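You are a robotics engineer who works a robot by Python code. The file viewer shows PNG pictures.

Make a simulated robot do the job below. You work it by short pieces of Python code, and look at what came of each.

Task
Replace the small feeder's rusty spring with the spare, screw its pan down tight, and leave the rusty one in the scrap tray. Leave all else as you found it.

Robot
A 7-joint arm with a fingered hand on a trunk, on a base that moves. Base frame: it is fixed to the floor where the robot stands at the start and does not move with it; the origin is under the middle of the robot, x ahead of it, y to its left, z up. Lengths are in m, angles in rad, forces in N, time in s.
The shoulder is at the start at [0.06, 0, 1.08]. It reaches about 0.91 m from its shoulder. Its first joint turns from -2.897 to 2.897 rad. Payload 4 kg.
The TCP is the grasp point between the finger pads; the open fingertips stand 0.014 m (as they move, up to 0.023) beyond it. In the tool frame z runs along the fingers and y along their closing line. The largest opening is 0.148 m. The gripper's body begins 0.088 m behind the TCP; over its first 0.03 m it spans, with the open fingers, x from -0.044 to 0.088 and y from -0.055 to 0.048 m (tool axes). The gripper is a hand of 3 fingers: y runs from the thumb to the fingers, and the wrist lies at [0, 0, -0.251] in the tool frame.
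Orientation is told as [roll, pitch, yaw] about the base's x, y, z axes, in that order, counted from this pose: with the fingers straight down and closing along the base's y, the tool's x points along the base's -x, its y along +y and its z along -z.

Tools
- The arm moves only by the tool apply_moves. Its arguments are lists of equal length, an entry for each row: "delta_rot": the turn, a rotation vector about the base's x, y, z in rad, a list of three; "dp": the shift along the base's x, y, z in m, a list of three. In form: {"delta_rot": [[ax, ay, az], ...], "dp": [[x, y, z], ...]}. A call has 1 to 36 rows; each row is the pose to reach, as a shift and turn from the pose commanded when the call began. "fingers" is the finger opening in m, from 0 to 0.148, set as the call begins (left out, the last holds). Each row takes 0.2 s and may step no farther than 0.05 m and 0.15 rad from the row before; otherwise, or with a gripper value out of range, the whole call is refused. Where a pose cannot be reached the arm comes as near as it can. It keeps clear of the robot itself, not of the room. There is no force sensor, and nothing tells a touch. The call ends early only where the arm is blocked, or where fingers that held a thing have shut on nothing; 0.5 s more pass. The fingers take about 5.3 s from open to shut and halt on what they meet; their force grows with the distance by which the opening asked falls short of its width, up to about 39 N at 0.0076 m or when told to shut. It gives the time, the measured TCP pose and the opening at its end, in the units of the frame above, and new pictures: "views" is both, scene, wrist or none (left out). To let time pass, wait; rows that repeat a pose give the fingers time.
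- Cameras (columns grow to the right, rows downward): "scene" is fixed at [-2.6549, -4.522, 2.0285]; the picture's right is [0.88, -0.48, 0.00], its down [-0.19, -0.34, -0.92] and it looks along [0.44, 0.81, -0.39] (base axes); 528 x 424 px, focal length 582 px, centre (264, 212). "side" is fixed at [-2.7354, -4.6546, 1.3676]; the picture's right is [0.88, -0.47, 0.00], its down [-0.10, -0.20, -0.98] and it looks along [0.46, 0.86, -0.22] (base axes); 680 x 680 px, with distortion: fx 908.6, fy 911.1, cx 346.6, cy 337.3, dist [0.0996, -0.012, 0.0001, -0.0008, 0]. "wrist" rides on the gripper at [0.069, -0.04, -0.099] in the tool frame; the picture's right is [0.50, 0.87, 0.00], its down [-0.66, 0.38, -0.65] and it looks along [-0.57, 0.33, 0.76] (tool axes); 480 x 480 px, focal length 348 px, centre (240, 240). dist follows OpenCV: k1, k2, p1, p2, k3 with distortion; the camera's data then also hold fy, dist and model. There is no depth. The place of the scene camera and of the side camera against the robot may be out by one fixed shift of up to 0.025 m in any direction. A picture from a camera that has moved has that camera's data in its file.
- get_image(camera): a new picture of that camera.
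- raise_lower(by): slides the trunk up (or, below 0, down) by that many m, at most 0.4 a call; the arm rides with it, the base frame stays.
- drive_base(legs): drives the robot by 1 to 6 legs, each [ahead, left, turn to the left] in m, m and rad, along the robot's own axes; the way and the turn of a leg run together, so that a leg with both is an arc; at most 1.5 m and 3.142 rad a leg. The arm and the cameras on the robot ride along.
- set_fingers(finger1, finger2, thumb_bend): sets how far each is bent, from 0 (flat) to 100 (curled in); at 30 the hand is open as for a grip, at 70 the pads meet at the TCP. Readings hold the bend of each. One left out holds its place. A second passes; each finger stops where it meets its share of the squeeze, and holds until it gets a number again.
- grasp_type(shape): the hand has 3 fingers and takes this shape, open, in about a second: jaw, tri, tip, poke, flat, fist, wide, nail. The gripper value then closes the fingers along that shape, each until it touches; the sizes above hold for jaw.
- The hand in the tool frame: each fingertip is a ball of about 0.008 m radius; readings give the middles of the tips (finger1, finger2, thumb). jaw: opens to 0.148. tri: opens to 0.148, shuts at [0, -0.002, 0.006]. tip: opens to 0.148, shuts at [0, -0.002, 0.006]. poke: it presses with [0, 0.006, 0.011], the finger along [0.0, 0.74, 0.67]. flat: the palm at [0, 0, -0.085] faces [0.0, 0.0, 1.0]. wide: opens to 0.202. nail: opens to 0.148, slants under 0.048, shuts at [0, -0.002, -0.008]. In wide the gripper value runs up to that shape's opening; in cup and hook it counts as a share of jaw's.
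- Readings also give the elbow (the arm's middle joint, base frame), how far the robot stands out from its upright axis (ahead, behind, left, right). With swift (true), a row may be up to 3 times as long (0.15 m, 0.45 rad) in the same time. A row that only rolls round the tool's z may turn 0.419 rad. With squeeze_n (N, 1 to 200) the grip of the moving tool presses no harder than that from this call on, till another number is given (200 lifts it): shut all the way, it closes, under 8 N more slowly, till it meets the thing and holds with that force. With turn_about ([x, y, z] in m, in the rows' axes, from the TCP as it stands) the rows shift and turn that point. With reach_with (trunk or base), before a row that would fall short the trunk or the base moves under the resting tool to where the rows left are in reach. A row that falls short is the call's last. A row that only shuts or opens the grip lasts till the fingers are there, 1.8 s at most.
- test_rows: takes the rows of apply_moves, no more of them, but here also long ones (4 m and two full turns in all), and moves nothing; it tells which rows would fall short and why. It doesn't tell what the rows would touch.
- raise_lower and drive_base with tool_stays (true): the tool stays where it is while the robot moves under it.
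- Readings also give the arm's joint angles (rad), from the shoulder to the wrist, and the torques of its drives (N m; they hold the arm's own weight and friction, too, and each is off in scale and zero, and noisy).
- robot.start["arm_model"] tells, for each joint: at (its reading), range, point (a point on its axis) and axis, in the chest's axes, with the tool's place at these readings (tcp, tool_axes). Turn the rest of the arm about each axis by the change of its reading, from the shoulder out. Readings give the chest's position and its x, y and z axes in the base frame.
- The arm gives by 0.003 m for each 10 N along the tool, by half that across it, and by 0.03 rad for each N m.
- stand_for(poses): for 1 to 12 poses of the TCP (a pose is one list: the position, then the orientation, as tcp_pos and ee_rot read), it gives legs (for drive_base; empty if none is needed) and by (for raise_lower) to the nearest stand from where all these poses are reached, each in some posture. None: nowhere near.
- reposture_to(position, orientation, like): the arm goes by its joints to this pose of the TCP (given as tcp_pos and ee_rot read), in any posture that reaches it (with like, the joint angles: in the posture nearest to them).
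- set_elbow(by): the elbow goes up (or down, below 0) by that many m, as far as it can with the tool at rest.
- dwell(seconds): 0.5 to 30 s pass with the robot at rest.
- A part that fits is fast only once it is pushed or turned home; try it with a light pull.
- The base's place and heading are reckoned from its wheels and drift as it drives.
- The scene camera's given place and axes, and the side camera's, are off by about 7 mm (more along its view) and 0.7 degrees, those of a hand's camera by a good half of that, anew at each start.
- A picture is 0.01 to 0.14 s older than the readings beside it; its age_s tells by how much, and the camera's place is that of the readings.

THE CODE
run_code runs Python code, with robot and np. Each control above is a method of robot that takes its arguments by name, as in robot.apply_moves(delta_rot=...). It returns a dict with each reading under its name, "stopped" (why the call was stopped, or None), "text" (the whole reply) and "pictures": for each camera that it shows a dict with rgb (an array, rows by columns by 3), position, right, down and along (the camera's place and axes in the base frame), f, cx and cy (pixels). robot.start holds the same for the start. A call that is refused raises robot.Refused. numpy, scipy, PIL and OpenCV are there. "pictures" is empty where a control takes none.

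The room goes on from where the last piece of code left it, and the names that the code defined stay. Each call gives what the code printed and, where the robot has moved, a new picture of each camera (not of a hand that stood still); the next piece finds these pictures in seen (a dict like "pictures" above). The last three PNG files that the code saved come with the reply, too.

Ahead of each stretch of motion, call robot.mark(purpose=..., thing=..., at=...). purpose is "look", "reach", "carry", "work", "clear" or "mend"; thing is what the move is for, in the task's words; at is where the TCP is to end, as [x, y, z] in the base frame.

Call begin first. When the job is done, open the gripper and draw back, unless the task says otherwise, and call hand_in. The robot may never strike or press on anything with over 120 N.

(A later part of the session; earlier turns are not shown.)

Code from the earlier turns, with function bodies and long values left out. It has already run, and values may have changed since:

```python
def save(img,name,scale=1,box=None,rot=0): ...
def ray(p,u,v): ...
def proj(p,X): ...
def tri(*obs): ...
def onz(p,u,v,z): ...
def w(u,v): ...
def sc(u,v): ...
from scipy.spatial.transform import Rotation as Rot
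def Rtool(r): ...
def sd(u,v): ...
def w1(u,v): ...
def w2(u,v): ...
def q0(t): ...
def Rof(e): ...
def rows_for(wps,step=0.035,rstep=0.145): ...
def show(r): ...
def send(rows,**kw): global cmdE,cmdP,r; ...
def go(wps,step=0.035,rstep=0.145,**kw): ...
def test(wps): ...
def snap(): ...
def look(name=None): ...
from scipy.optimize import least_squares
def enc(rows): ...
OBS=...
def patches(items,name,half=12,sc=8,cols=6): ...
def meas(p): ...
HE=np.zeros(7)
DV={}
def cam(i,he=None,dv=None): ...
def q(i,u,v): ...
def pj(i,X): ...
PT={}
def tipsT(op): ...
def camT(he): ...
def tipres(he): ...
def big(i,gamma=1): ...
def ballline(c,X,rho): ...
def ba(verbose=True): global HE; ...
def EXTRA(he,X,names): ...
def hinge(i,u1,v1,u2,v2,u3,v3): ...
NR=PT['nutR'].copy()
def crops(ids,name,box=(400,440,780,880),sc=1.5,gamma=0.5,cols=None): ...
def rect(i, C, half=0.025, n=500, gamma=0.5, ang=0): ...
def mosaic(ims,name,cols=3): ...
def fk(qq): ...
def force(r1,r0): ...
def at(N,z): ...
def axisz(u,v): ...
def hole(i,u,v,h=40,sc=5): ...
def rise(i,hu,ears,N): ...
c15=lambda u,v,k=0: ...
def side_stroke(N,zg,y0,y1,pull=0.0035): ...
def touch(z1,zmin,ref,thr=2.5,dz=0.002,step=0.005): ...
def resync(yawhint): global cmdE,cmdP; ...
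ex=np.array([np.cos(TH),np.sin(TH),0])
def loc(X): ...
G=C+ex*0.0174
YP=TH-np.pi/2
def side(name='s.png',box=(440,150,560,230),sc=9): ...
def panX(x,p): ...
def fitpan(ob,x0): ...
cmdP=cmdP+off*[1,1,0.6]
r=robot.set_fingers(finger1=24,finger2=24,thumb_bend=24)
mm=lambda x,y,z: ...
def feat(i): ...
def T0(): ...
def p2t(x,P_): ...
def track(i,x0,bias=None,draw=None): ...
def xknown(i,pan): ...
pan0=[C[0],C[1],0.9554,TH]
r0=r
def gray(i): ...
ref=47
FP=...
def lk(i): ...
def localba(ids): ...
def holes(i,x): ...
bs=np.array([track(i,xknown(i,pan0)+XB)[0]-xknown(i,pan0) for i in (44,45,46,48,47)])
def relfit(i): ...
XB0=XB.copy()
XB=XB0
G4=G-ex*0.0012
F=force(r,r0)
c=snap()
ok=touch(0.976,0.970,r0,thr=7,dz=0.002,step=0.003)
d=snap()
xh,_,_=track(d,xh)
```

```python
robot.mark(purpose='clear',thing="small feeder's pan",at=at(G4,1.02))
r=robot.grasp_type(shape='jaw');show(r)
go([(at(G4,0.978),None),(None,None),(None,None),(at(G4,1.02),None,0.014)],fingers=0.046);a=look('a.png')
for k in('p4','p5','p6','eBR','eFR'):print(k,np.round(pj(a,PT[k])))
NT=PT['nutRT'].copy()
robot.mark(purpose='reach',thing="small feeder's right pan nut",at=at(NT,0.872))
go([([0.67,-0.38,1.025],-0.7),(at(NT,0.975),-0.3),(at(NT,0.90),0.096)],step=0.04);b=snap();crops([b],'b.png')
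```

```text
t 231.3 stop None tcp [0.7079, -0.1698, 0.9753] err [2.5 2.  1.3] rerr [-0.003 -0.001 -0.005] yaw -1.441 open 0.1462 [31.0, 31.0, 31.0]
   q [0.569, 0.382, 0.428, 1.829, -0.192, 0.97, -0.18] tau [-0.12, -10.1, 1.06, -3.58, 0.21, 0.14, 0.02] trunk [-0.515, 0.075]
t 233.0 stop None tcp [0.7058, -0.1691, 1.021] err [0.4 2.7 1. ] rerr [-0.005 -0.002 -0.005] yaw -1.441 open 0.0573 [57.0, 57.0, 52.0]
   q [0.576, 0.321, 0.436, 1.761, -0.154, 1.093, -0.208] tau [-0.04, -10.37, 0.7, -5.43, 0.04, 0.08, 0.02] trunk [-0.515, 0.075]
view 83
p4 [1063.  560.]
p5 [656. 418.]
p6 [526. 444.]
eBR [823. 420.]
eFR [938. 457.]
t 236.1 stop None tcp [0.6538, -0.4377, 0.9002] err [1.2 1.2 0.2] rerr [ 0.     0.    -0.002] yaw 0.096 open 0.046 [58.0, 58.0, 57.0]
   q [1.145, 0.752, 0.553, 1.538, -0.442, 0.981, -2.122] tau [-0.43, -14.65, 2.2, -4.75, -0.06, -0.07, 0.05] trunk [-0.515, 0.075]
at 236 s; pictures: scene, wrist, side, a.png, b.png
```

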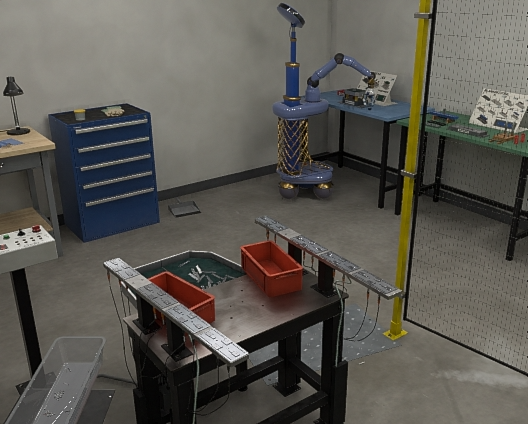

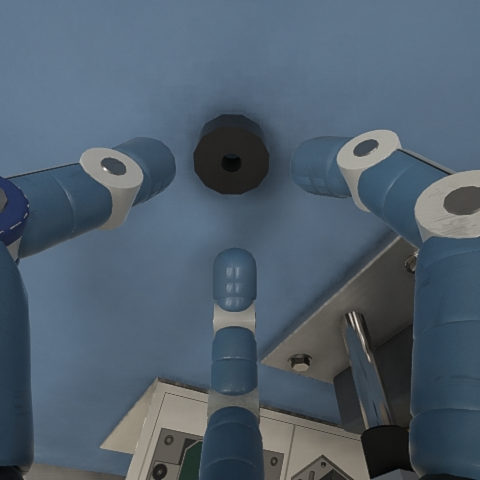

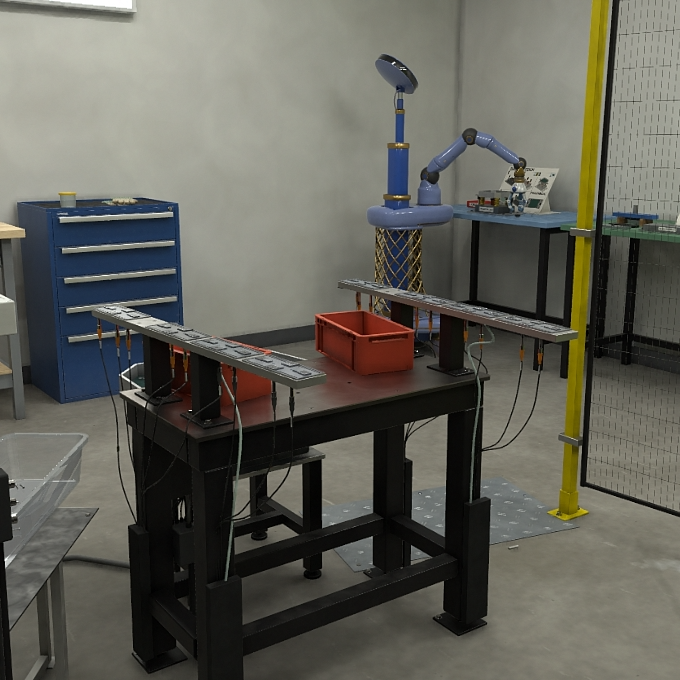

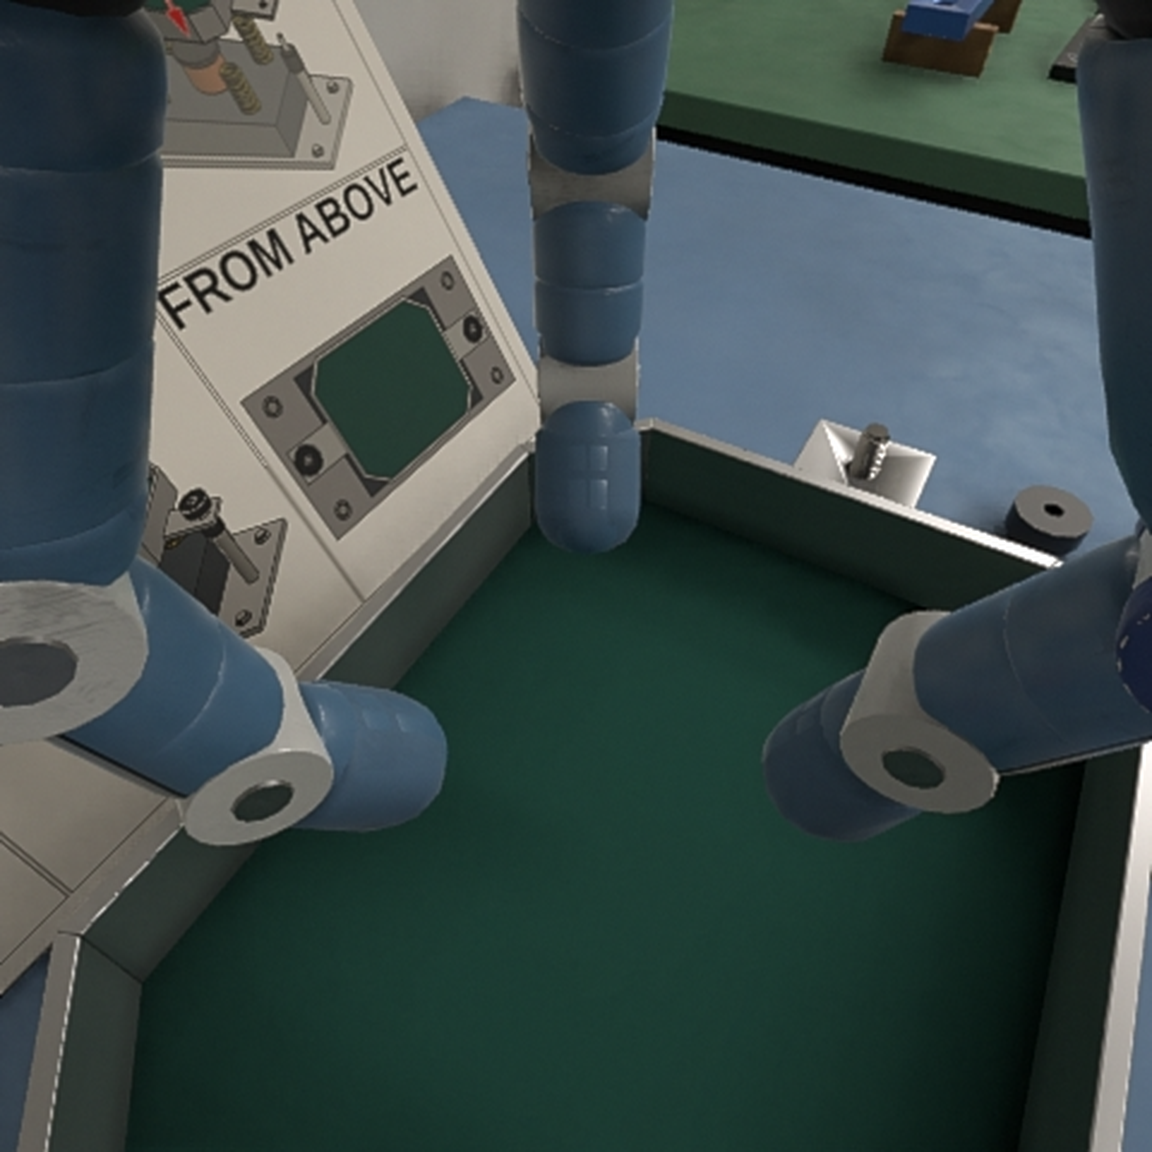

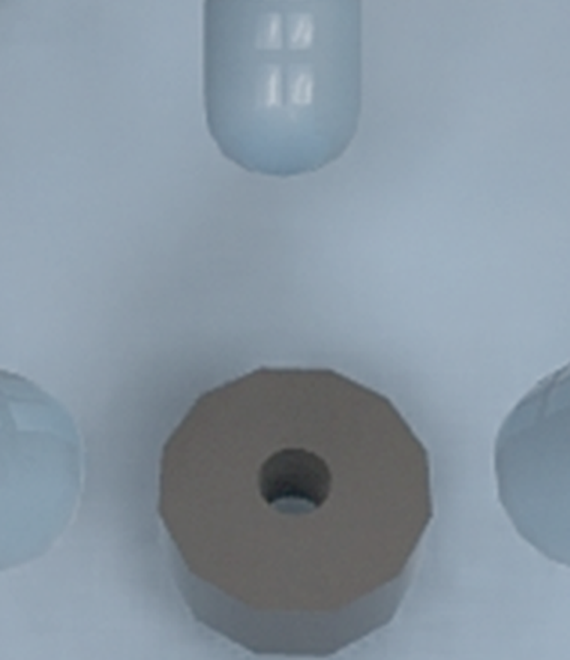

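```python
X,e=tri(q(b,*c15(295,481)),q(26,*OBS[26]['nutRT']),q(43,*OBS[43]['nutRT']),q(55,*OBS[55]['nutRT']),q(83,1054,509));off=cam(b)['tp']-cmdP;print(X,e,off,axisz(*c15(295,481)))
cmdP=cmdP+0.8*off
X=onz(*q(b,*c15(295,481)),X[2]);XN=X.copy()
go([(at(X,X[2]+0.003),None,0.01)],fingers=0.039)
go([(None,None)],fingers=0.0,squeeze_n=15);a=snap();print(r['fingertips'])
robot.mark(purpose='carry',thing="small feeder's right pan nut",at=at(NR,0.982))
go([(at(X,0.89),None,0.012),([0.655,-0.43,0.99],0.55),([0.668,-0.395,1.022],0.75),([NR[0]-0.004,NR[1]-0.01,1.02],1.2),(at(NR,1.004),1.28,0.01)],step=0.04);b=snap();r0=r;print(r['fingertips'])
crops([a,b],'a.png',box=(400,500,780,940),sc=2)
```

```text
[ 0.65252057 -0.44051912  0.87084317] [array([0.1, 2.7]), array([-2.9,  2.9]), array([ 2. , -3.5]), array([-1. ,  0.7]), array([-0.9,  1.2])] [0.00121711 0.0014389  0.00092757] [-0.9 -1.8 37.2]
t 237.2 stop None tcp [0.6513, -0.4431, 0.879] err [-0.2 -1.9  5.2] rerr [-0.    -0.006 -0.003] yaw 0.096 open 0.0367 [67.0, 66.0, 60.0]
   q [1.141, 0.791, 0.532, 1.546, -0.463, 0.93, -2.121] tau [-0.05, -8.72, 1.26, -0.13, 0.29, 0.18, 0.02] trunk [-0.515, 0.075]
t 238.7 stop None tcp [0.6497, -0.4409, 0.874] err [-1.8  0.3  0.2] rerr [ 0.004 -0.003 -0.002] yaw 0.096 open 0.0225 [68.0, 66.0, 65.0]
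   q [1.141, 0.794, 0.531, 1.553, -0.464, 0.923, -2.117] tau [0.67, -15.02, 2.08, -3.69, -0.05, 0.06, 0.0] trunk [-0.515, 0.075]
[[0.0122, 0.0071, 0.0021], [-0.0142, 0.0092, 0.0042], [-0.0004, -0.0131, 0.0043]]
t 242.0 stop None tcp [0.7055, -0.3102, 1.0038] err [-0.9 -1.4 -0.2] rerr [ 0.006 -0.004 -0.001] yaw 1.280 open 0.0208 [68.0, 66.0, 65.0]
   q [1.147, 0.618, 0.927, 1.587, -0.513, 1.197, -2.964] tau [0.52, -12.61, 3.41, -4.63, 0.12, -0.12, 0.03] trunk [-0.515, 0.075]
[[0.0119, 0.0075, 0.0042], [-0.015, 0.0087, 0.0042], [0.0007, -0.014, 0.0043]]
at 242 s; pictures: scene, wrist, side, a.png
```

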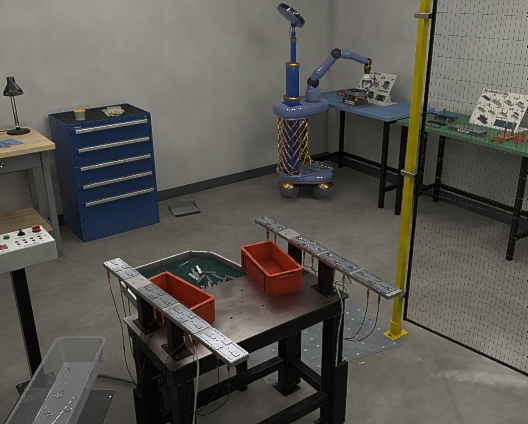

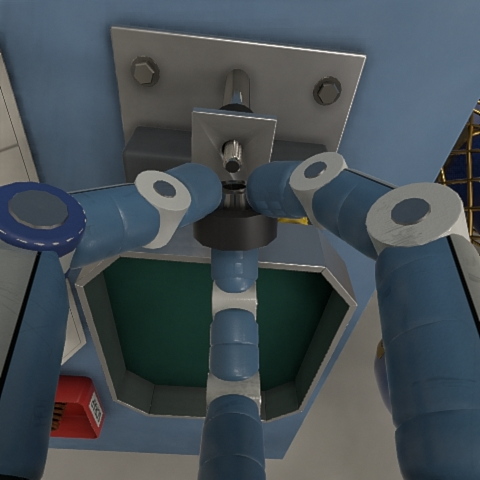

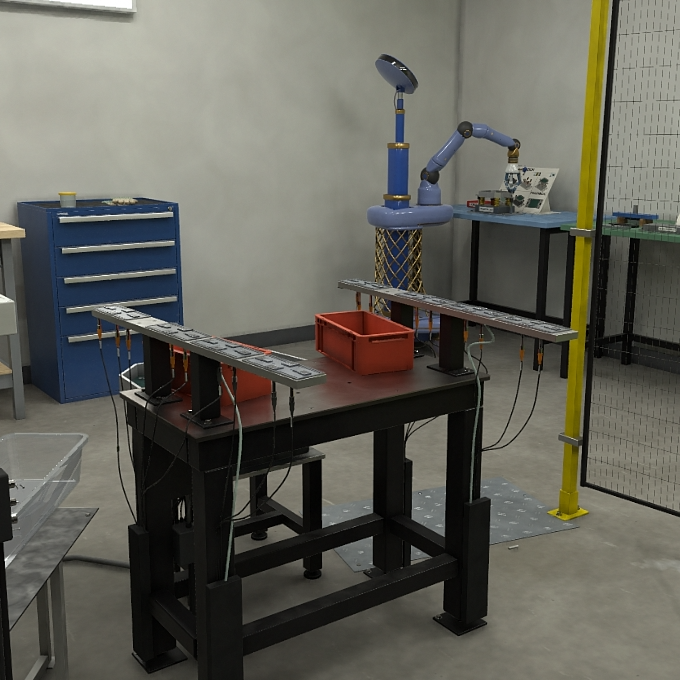

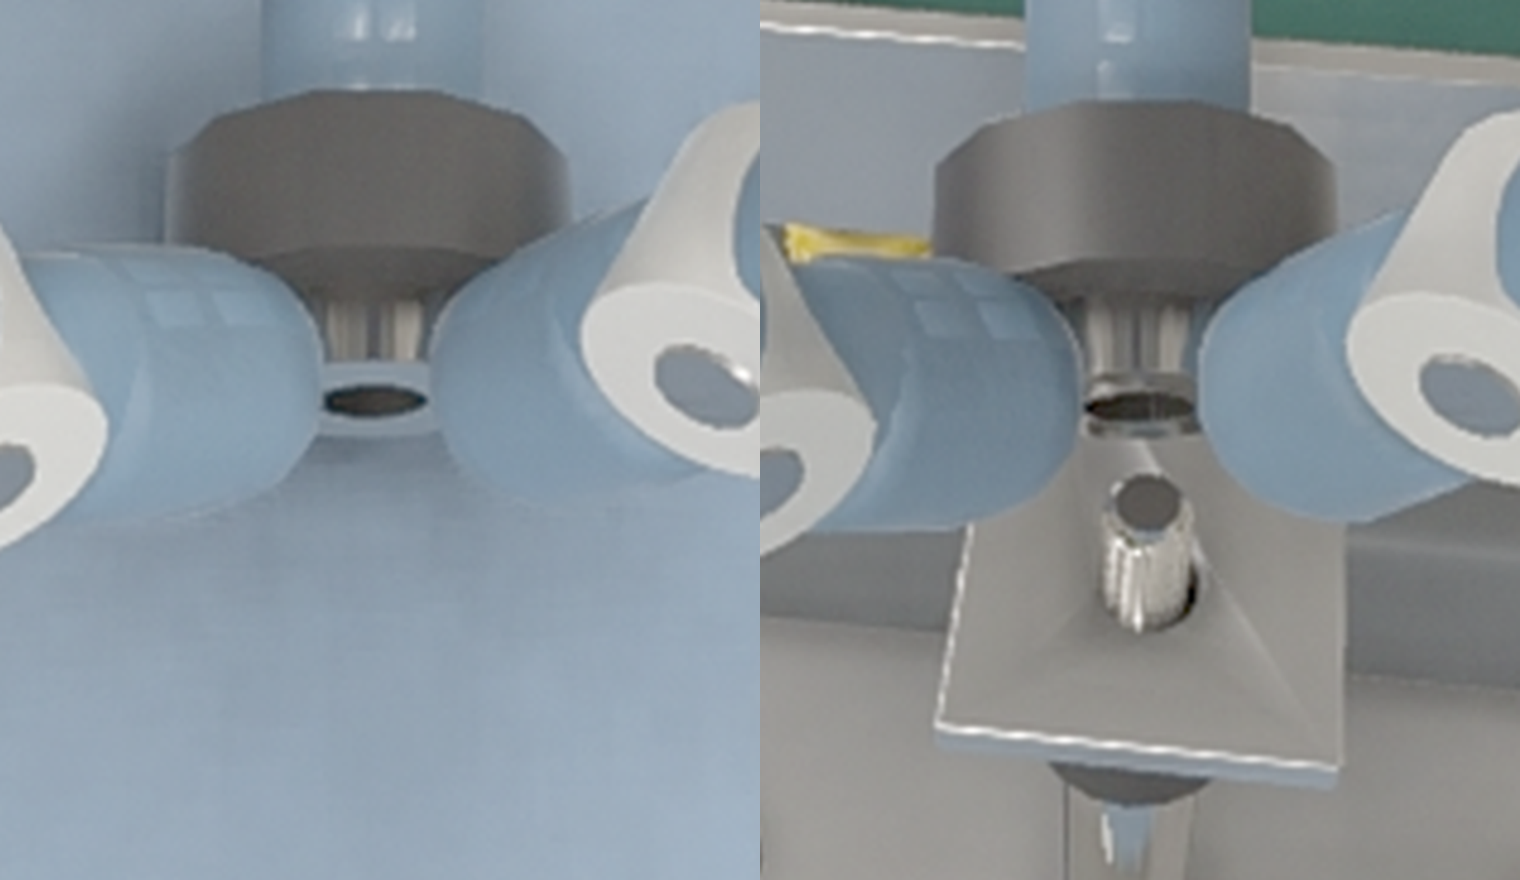

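```python
PR2=np.array([0.665,-0.445])
robot.mark(purpose='mend',thing="small feeder's right pan nut",at=[*PR2,0.874])
go([([NR[0]-0.004,NR[1]-0.015,1.018],1.2),([0.675,-0.41,1.005],0.85),([*PR2,0.96],0.62),([*PR2,0.886],0.5)],step=0.035);r0=r;a=snap()
ok=touch(0.875,0.868,r0,thr=1.8,dz=0.002);print(ok,r['fingertips']);b=snap()
crops([a,b],'a.png',box=(400,500,780,940),sc=2)
```

```text
t 244.3 stop None tcp [0.6628, -0.4455, 0.8842] err [-2.2 -0.5 -1.8] rerr [-0.001  0.003  0.002] yaw 0.500 open 0.0204 [68.0, 66.0, 65.0]
   q [1.162, 0.827, 0.607, 1.491, -0.525, 0.995, -2.482] tau [0.46, -16.47, 3.05, -4.3, -0.03, -0.11, 0.03] trunk [-0.515, 0.075]
t 245.3 stop None tcp [0.6651, -0.4453, 0.8742] err [ 0.1 -0.3 -0.8] rerr [ 0.001  0.002 -0.   ] yaw 0.500 open 0.0209 [67.0, 66.0, 65.0]
   q [1.155, 0.845, 0.599, 1.491, -0.534, 0.976, -2.477] tau [0.19, -15.86, 2.78, -3.7, 0.07, 0.06, 0.01] trunk [-0.515, 0.075]
F [ 0.45 -0.71  1.03 -0.02]
t 245.9 stop None tcp [0.6653, -0.4452, 0.8738] err [ 0.3 -0.2  0.8] rerr [ 0.     0.001 -0.   ] yaw 0.500 open 0.021 [68.0, 66.0, 65.0]
   q [1.155, 0.845, 0.599, 1.491, -0.534, 0.974, -2.477] tau [0.26, -13.6, 2.07, -3.23, -0.06, 0.01, 0.01] trunk [-0.515, 0.075]
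F [ 0.35 -0.07  5.3  -0.02]
True [[0.0125, 0.0061, 0.0036], [-0.015, 0.0087, 0.0042], [0.0007, -0.014, 0.0043]]
at 246 s; pictures: scene, wrist, side, a.png
```

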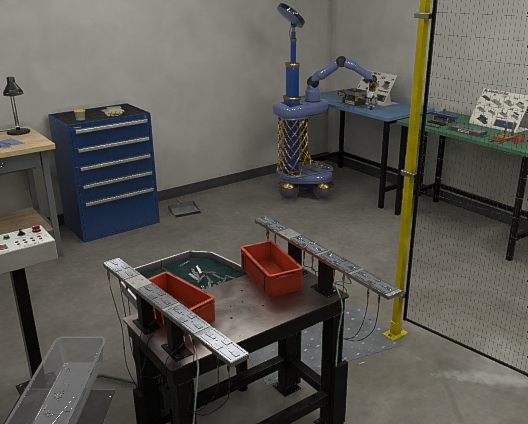

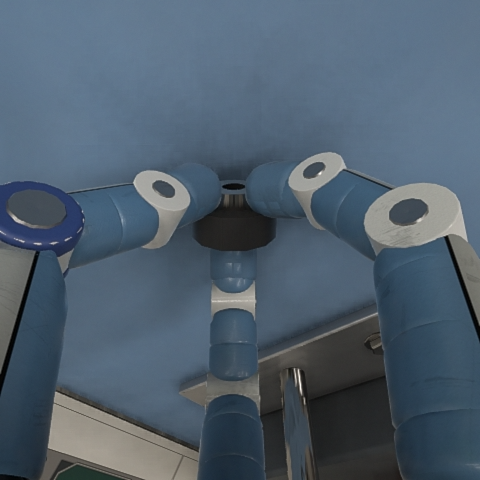

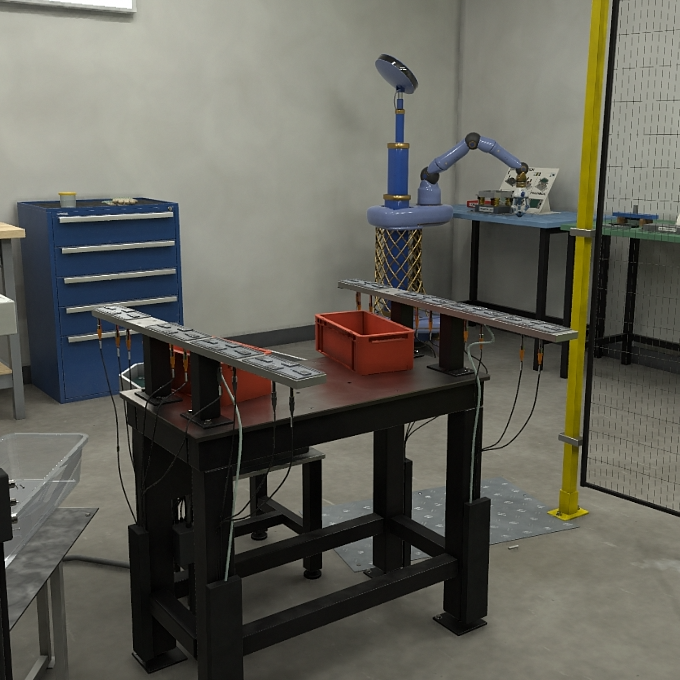

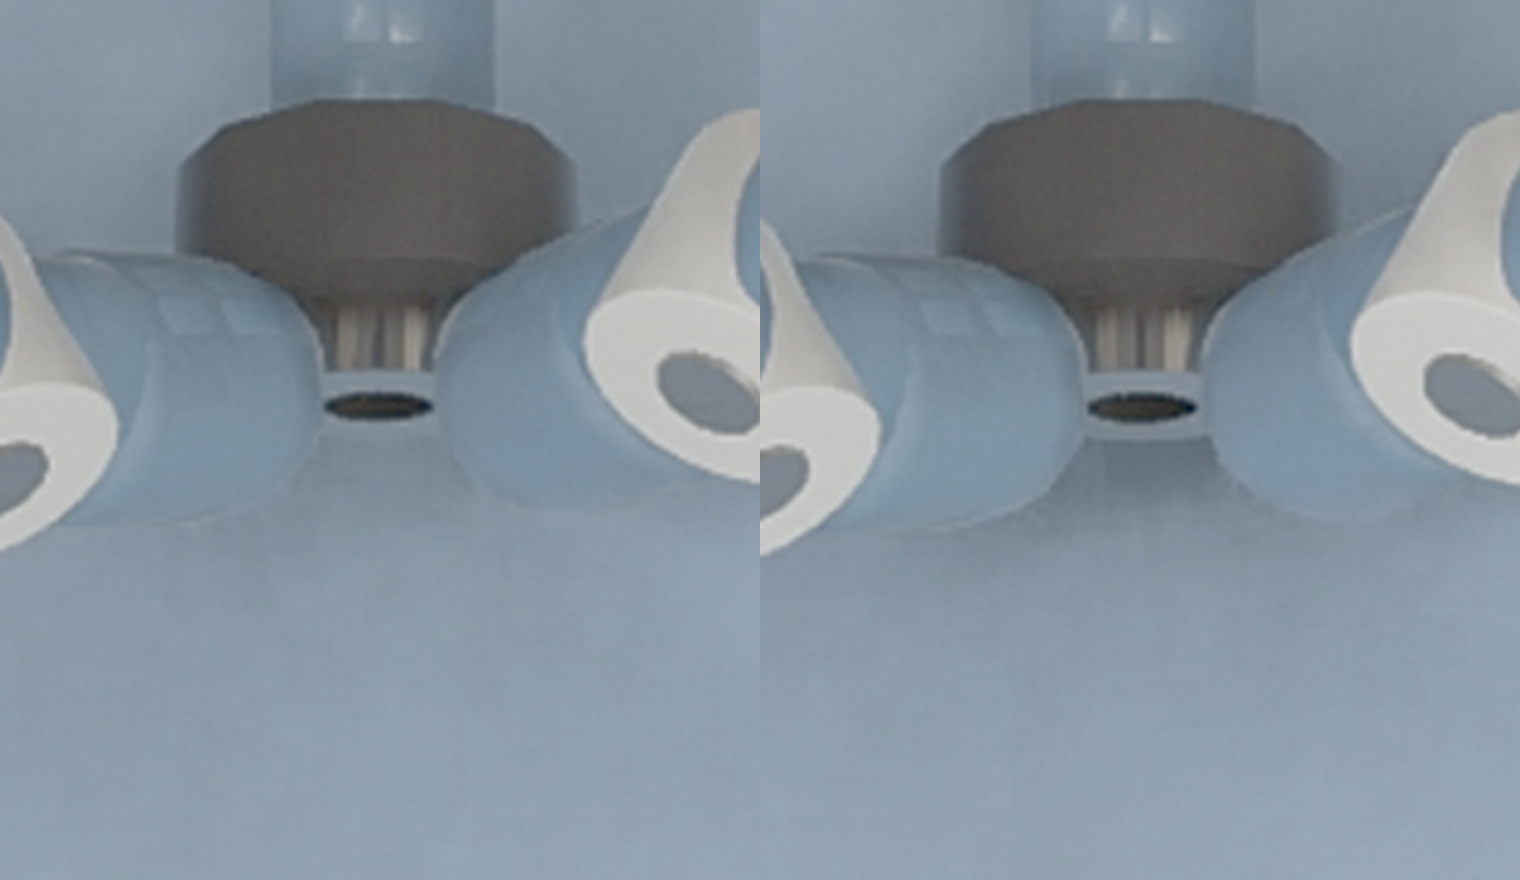

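```python
r=robot.set_fingers(finger1=52,finger2=66,thumb_bend=52);show(r);print(r['fingertips']);a=look('a.png')
```

```text
t 247.2 stop None tcp [0.6648, -0.4445, 0.8732] err [-0.2  0.5  0.2] rerr [ 0.001  0.002 -0.   ] yaw 0.500 open 0.0489 [56.0, 66.0, 53.0]
   q [1.154, 0.846, 0.597, 1.492, -0.536, 0.97, -2.475] tau [0.02, -16.34, 3.0, -4.36, 0.03, -0.03, 0.02] trunk [-0.515, 0.075]
[[0.031, 0.0186, 0.0044], [-0.0133, 0.0085, 0.0064], [0.0001, -0.0384, 0.0048]]
view 89
at 247 s; pictures: scene, wrist, side, a.png
```

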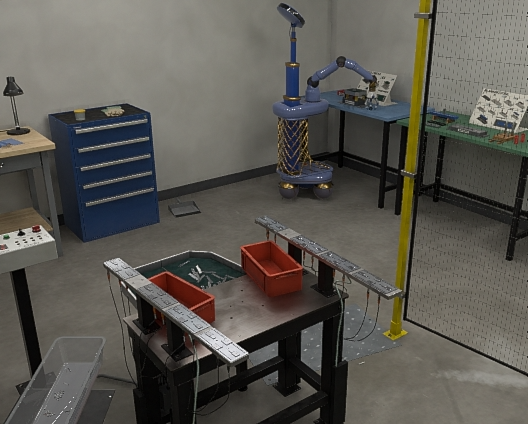

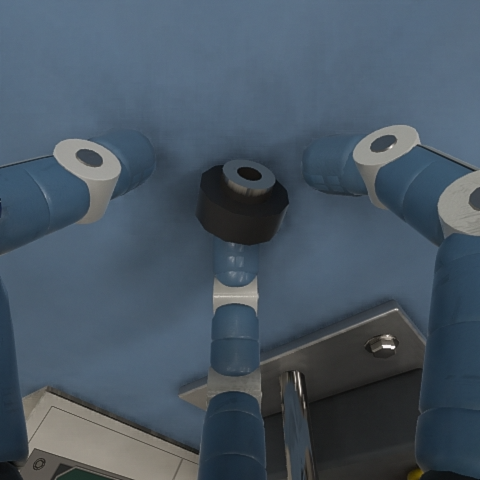

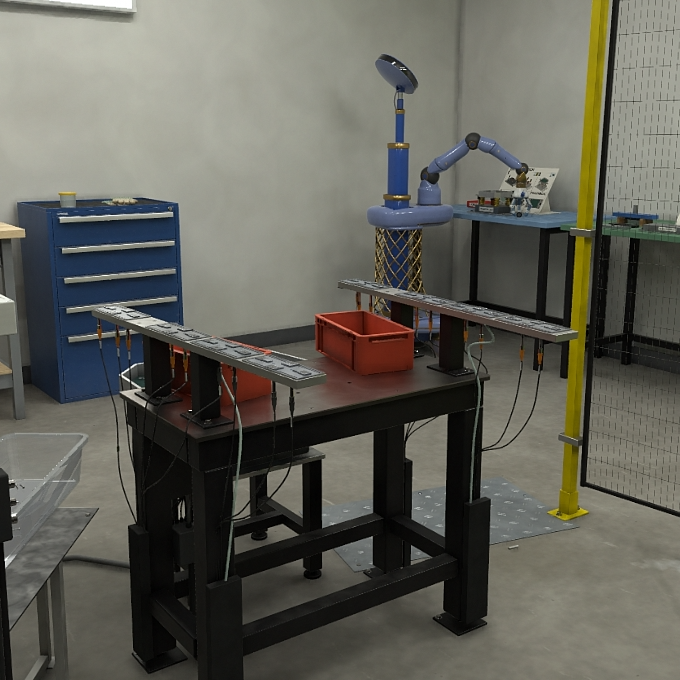

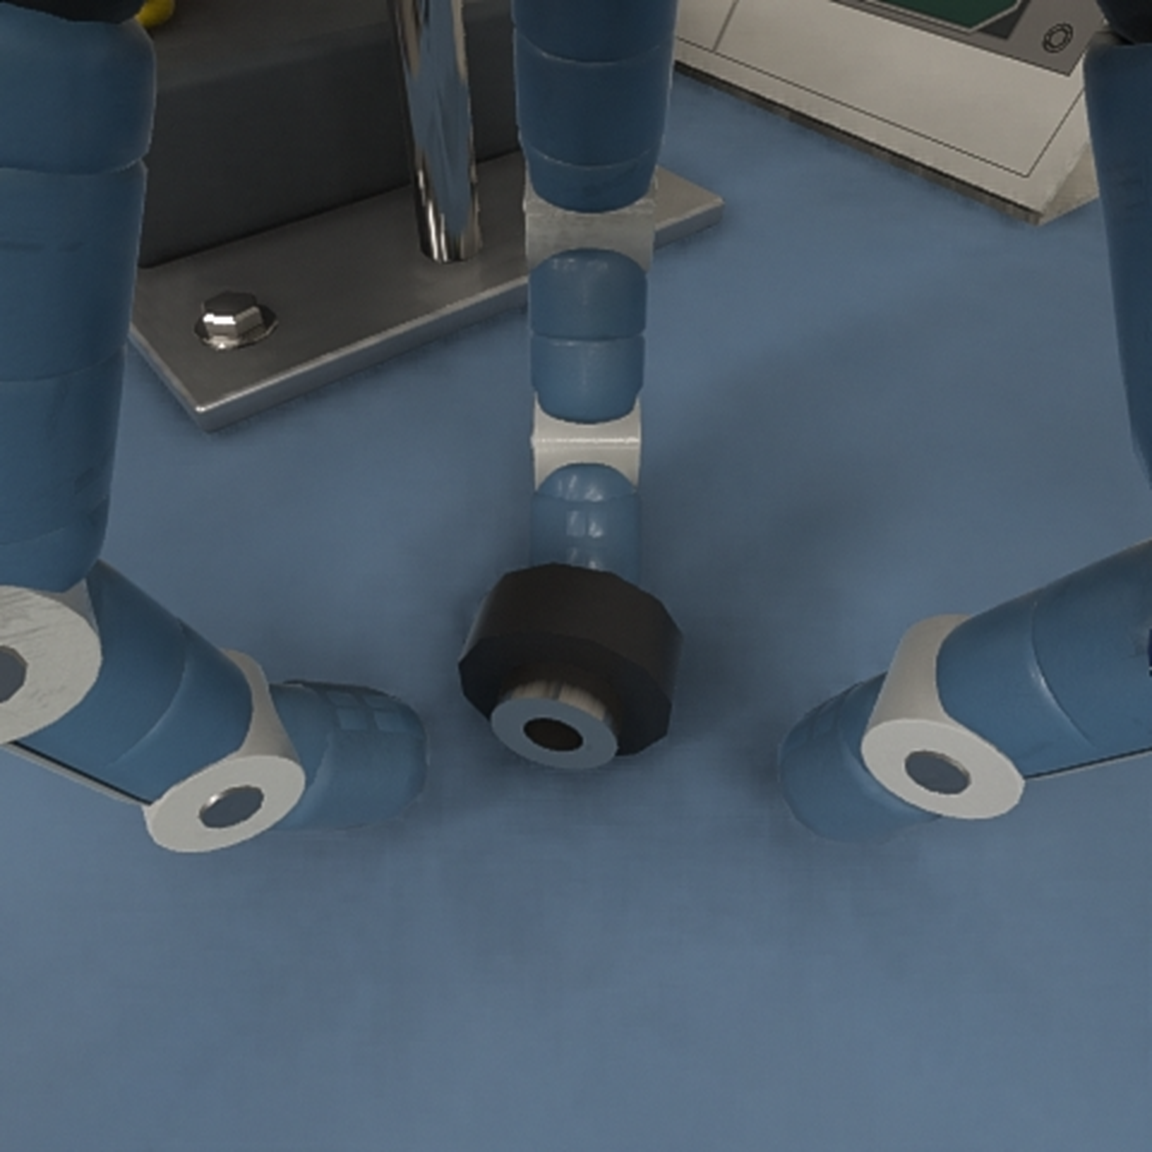

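```python
zc=0.8495+0.0155
Pc=onz(*q(a,553,734),zc);Pl=onz(*q(a,458,668),zc);Pr=onz(*q(a,673,712),zc);Pk=(Pl+Pr)/2;ax=np.cross([0,0,1],Pr-Pl);ax/=np.linalg.norm(ax)
tip=cam(a)['tp']+cam(a)['tR']@r['fingertips'][1]
print(Pc,Pk,np.linalg.norm(Pl-Pr),ax,(Pk-Pc),tip)
face=Pk+ax*0.0125;start=face+ax*0.0085;start[2]=0.8495+0.022;d0=start-tip;print(d0)
assert np.linalg.norm(d0)<0.012
p0=cmdP+d0
go([(p0,None,0.005),(p0-ax*0.015+[0,0,0.007],None,0.004)]);b=look('a.png')
```

```text
[ 0.65316407 -0.4516584   0.865     ] [ 0.65829178 -0.44599335  0.865     ] 0.03282335834882306 [ 0.70603498  0.70817696 -0.        ] [0.00512771 0.00566505 0.        ] [ 0.67140122 -0.43028952  0.86647852]
[ 0.0017173  -0.00083211  0.00502148]
t 249.0 stop None tcp [0.6543, -0.457, 0.8851] err [-1.8 -0.5  0.1] rerr [ 0.001  0.002 -0.   ] yaw 0.500 open 0.0566 [52.0, 66.0, 52.0]
   q [1.203, 0.84, 0.634, 1.478, -0.548, 1.005, -2.498] tau [-0.28, -16.09, 2.99, -4.36, 0.03, 0.01, 0.04] trunk [-0.515, 0.075]
view 90
at 249 s; pictures: scene, wrist, side, a.png
```

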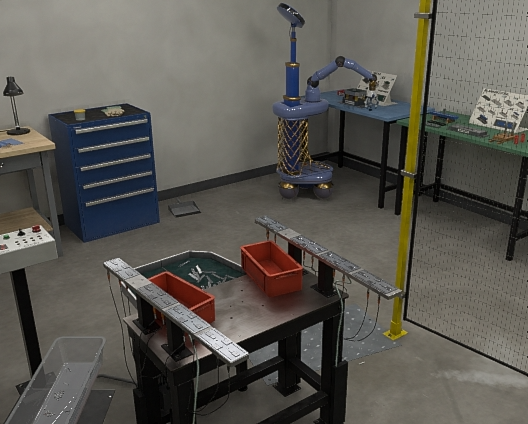

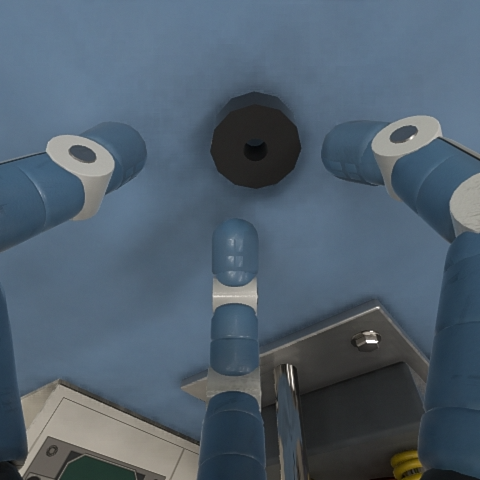

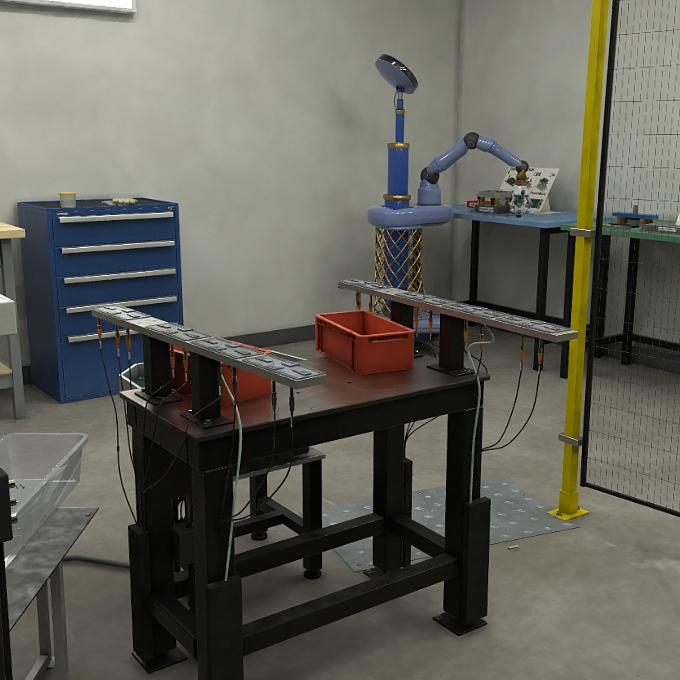

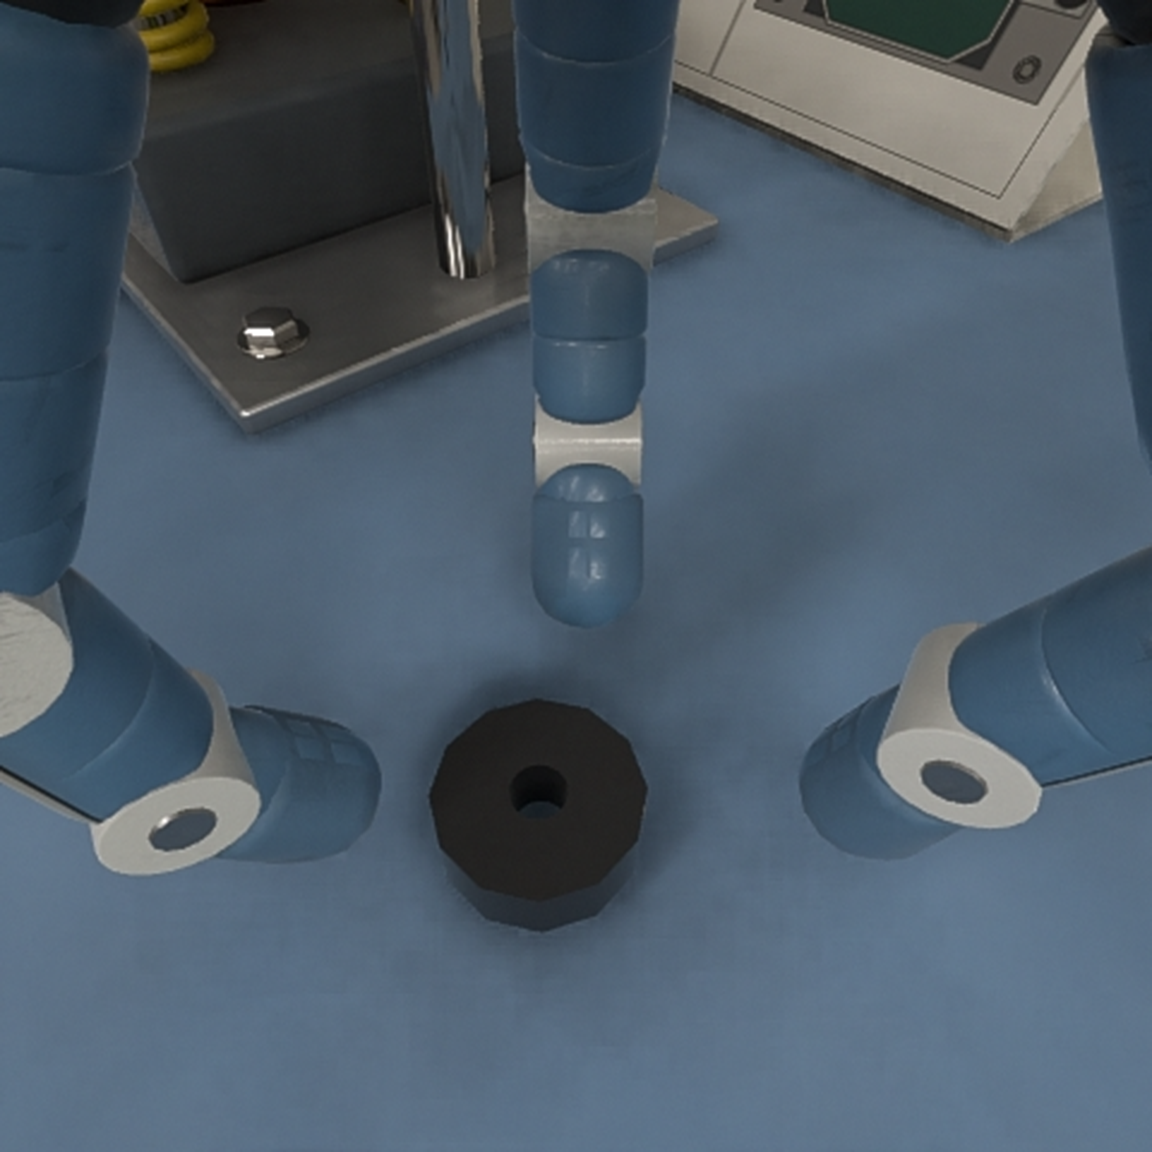

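```python
for z in (0.866,0.868,0.870):print(z,np.linalg.norm(onz(*q(b,429,797),z)-onz(*q(b,648,789),z)),onz(*q(b,539,791.5),z))
print('ref',np.linalg.norm(onz(*q(4,492,840),0.9739)-onz(*q(4,643,843),0.9739)),np.linalg.norm(onz(*q(6,481,632),0.9739)-onz(*q(6,697,657),0.9739)))
X=onz(*q(b,539,791.5),0.8685);off=cam(b)['tp']-cmdP;print(off);cmdP=cmdP+0.7*off
robot.mark(purpose='reach',thing="small feeder's right pan nut",at=at(X,0.871))
go([(at(X,0.888),0.79),(None,None),(None,None)],fingers=0.041);print(r['fingertips']);c=snap();crops([c],'a.png',box=(400,500,780,940),sc=2)
```

```text
0.866 0.032875379463657664 [ 0.64026415 -0.46535386  0.866     ]
0.868 0.03230759034591794 [ 0.63980604 -0.46625341  0.868     ]
0.87 0.03173980122817822 [ 0.63934793 -0.46715295  0.87      ]
ref 0.03148068037874831 0.03196365392923699
[-0.00170844  0.00001477  0.00049638]
t 250.3 stop None tcp [0.6408, -0.4657, 0.8875] err [ 1.1  0.8 -0.5] rerr [ 0.001 -0.001 -0.   ] yaw 0.790 open 0.0409 [61.0, 62.0, 58.0]
   q [1.272, 0.848, 0.693, 1.492, -0.597, 1.021, -2.78] tau [-0.1, -15.96, 3.4, -4.29, 0.05, -0.01, 0.07] trunk [-0.515, 0.075]
[[0.0215, 0.0134, 0.0044], [-0.0209, 0.012, 0.0033], [-0.0001, -0.027, 0.0048]]
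at 250 s; pictures: scene, wrist, side, a.png
```

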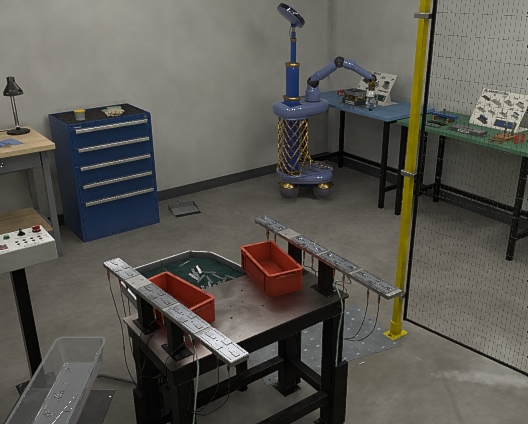

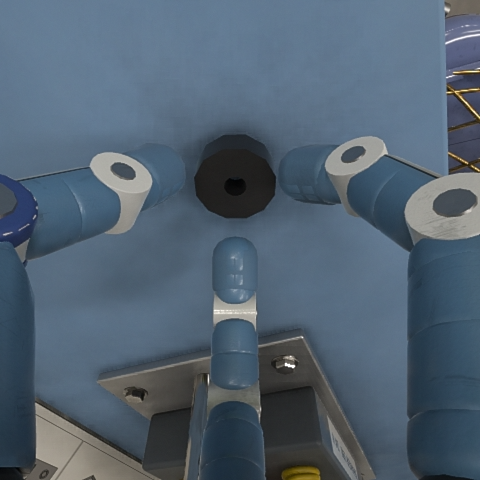

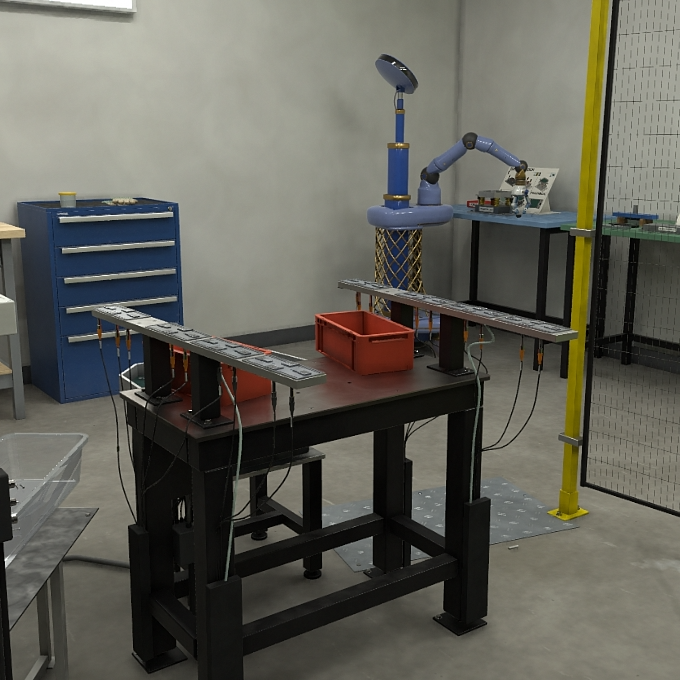

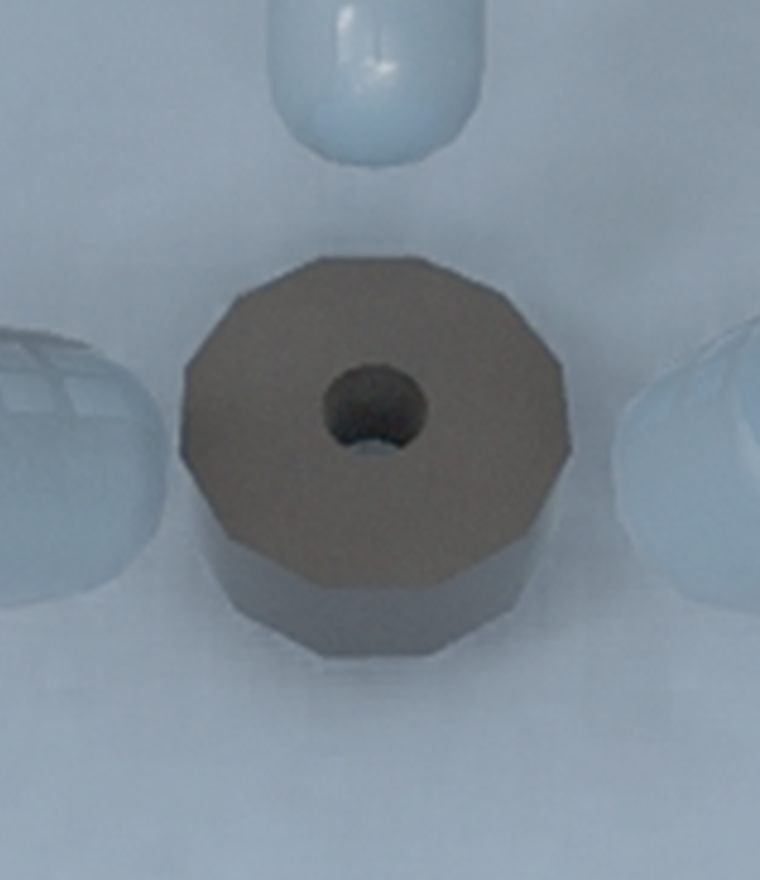

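```python
def nutpose(uvs,hole=None,R_=0.0159,tilt=False):
    uvs=np.array(uvs,float);c=camT(HE)
    P_=np.array([onz(c,480-u/2.4,480-v/2.4,0.003) for u,v in uvs]);c0=P_.mean(0) if hole is None else onz(c,480-hole[0]/2.4,480-hole[1]/2.4,0.003)
    an=np.arctan2(*(P_-c0)[:,1::-1].T);a0=np.angle(np.exp(12j*an).mean())/12;k=np.round((an-a0)/(np.pi/6))
    def f(x):
        t=x[3]+k*np.pi/6;M=Rot.from_rotvec([x[4],x[5],0]).apply(np.c_[R_*np.cos(t),R_*np.sin(t),0*t])+x[:3]
        o=[((480-proj(c,M))*2.4-uvs).ravel(),x[4:]/(0.1 if tilt else 0.003)]
        if hole is not None:o.append(((480-proj(c,x[:3]))*2.4-hole)*2)
        return np.concatenate(o)
    so=least_squares(f,[*c0,a0,0,0],x_scale=1e-3);return so.x,np.sqrt(np.mean(so.fun**2))
c2=lambda u,v,k=0:((u-760*k)/2+400,v/2+500)
x,e=nutpose([c2(*p) for p in [(322,257),(421,256),(503,293),(563,365),(572,452),(522,538),(428,588),(325,588),(228,537),(179,452),(186,367),(238,296)]],c2(376,409));print(np.round(x*1e3,1),e)
Xn=cam(c)['tp']+cam(c)['tR']@x[:3];print(Xn)
r=robot.dwell(seconds=0.6);rad=np.linalg.norm(np.array(r['fingertips'])[:,:2],axis=1);print(rad);assert rad.min()>0.0265
r0=r
tgt=cmdP+cam(c)['tR']@(x[:3]*[0.5,0.5,1]-[0,0,0.0025]);print(tgt)
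go([(tgt,None,0.007)]);F=force(r,r0);print(F,r['fingertips']);a=snap();assert F[2]<3
go([(None,None)],fingers=0.0,squeeze_n=15);b=snap();print(r['fingertips'])
crops([a,b],'a.png',box=(400,500,780,940),sc=2)
```

```text
[  0.8  -0.4  17.6 261.1  -0.1  -1.3] 0.9353332330732826
[ 0.64022382 -0.4661505   0.86912231]
[0.02852034 0.02810925 0.02900276]
[ 0.63956169 -0.46687995  0.87285081]
t 251.8 stop None tcp [0.6386, -0.4666, 0.8721] err [-1.   0.3 -0.8] rerr [ 0.001  0.    -0.003] yaw 0.790 open 0.0404 [59.0, 59.0, 59.0]
   q [1.265, 0.871, 0.679, 1.497, -0.609, 0.995, -2.773] tau [0.35, -16.32, 3.39, -3.94, -0.01, -0.13, 0.05] trunk [-0.515, 0.075]
[-0.02  0.31 -0.23  0.02] [[0.0245, 0.0146, 0.0061], [-0.0242, 0.0143, 0.0061], [0.0004, -0.029, 0.0055]]
t 253.2 stop None tcp [0.6387, -0.4666, 0.8722] err [-0.9  0.3 -0.7] rerr [ 0.001  0.    -0.003] yaw 0.790 open 0.0275 [63.0, 63.0, 63.0]
   q [1.265, 0.871, 0.679, 1.499, -0.611, 0.993, -2.773] tau [-0.05, -16.12, 3.5, -4.24, 0.04, -0.03, 0.02] trunk [-0.515, 0.075]
[[0.0176, 0.0103, 0.0052], [-0.018, 0.0106, 0.0057], [0.0003, -0.0211, 0.0059]]
at 253 s; pictures: scene, wrist, side, a.png
```

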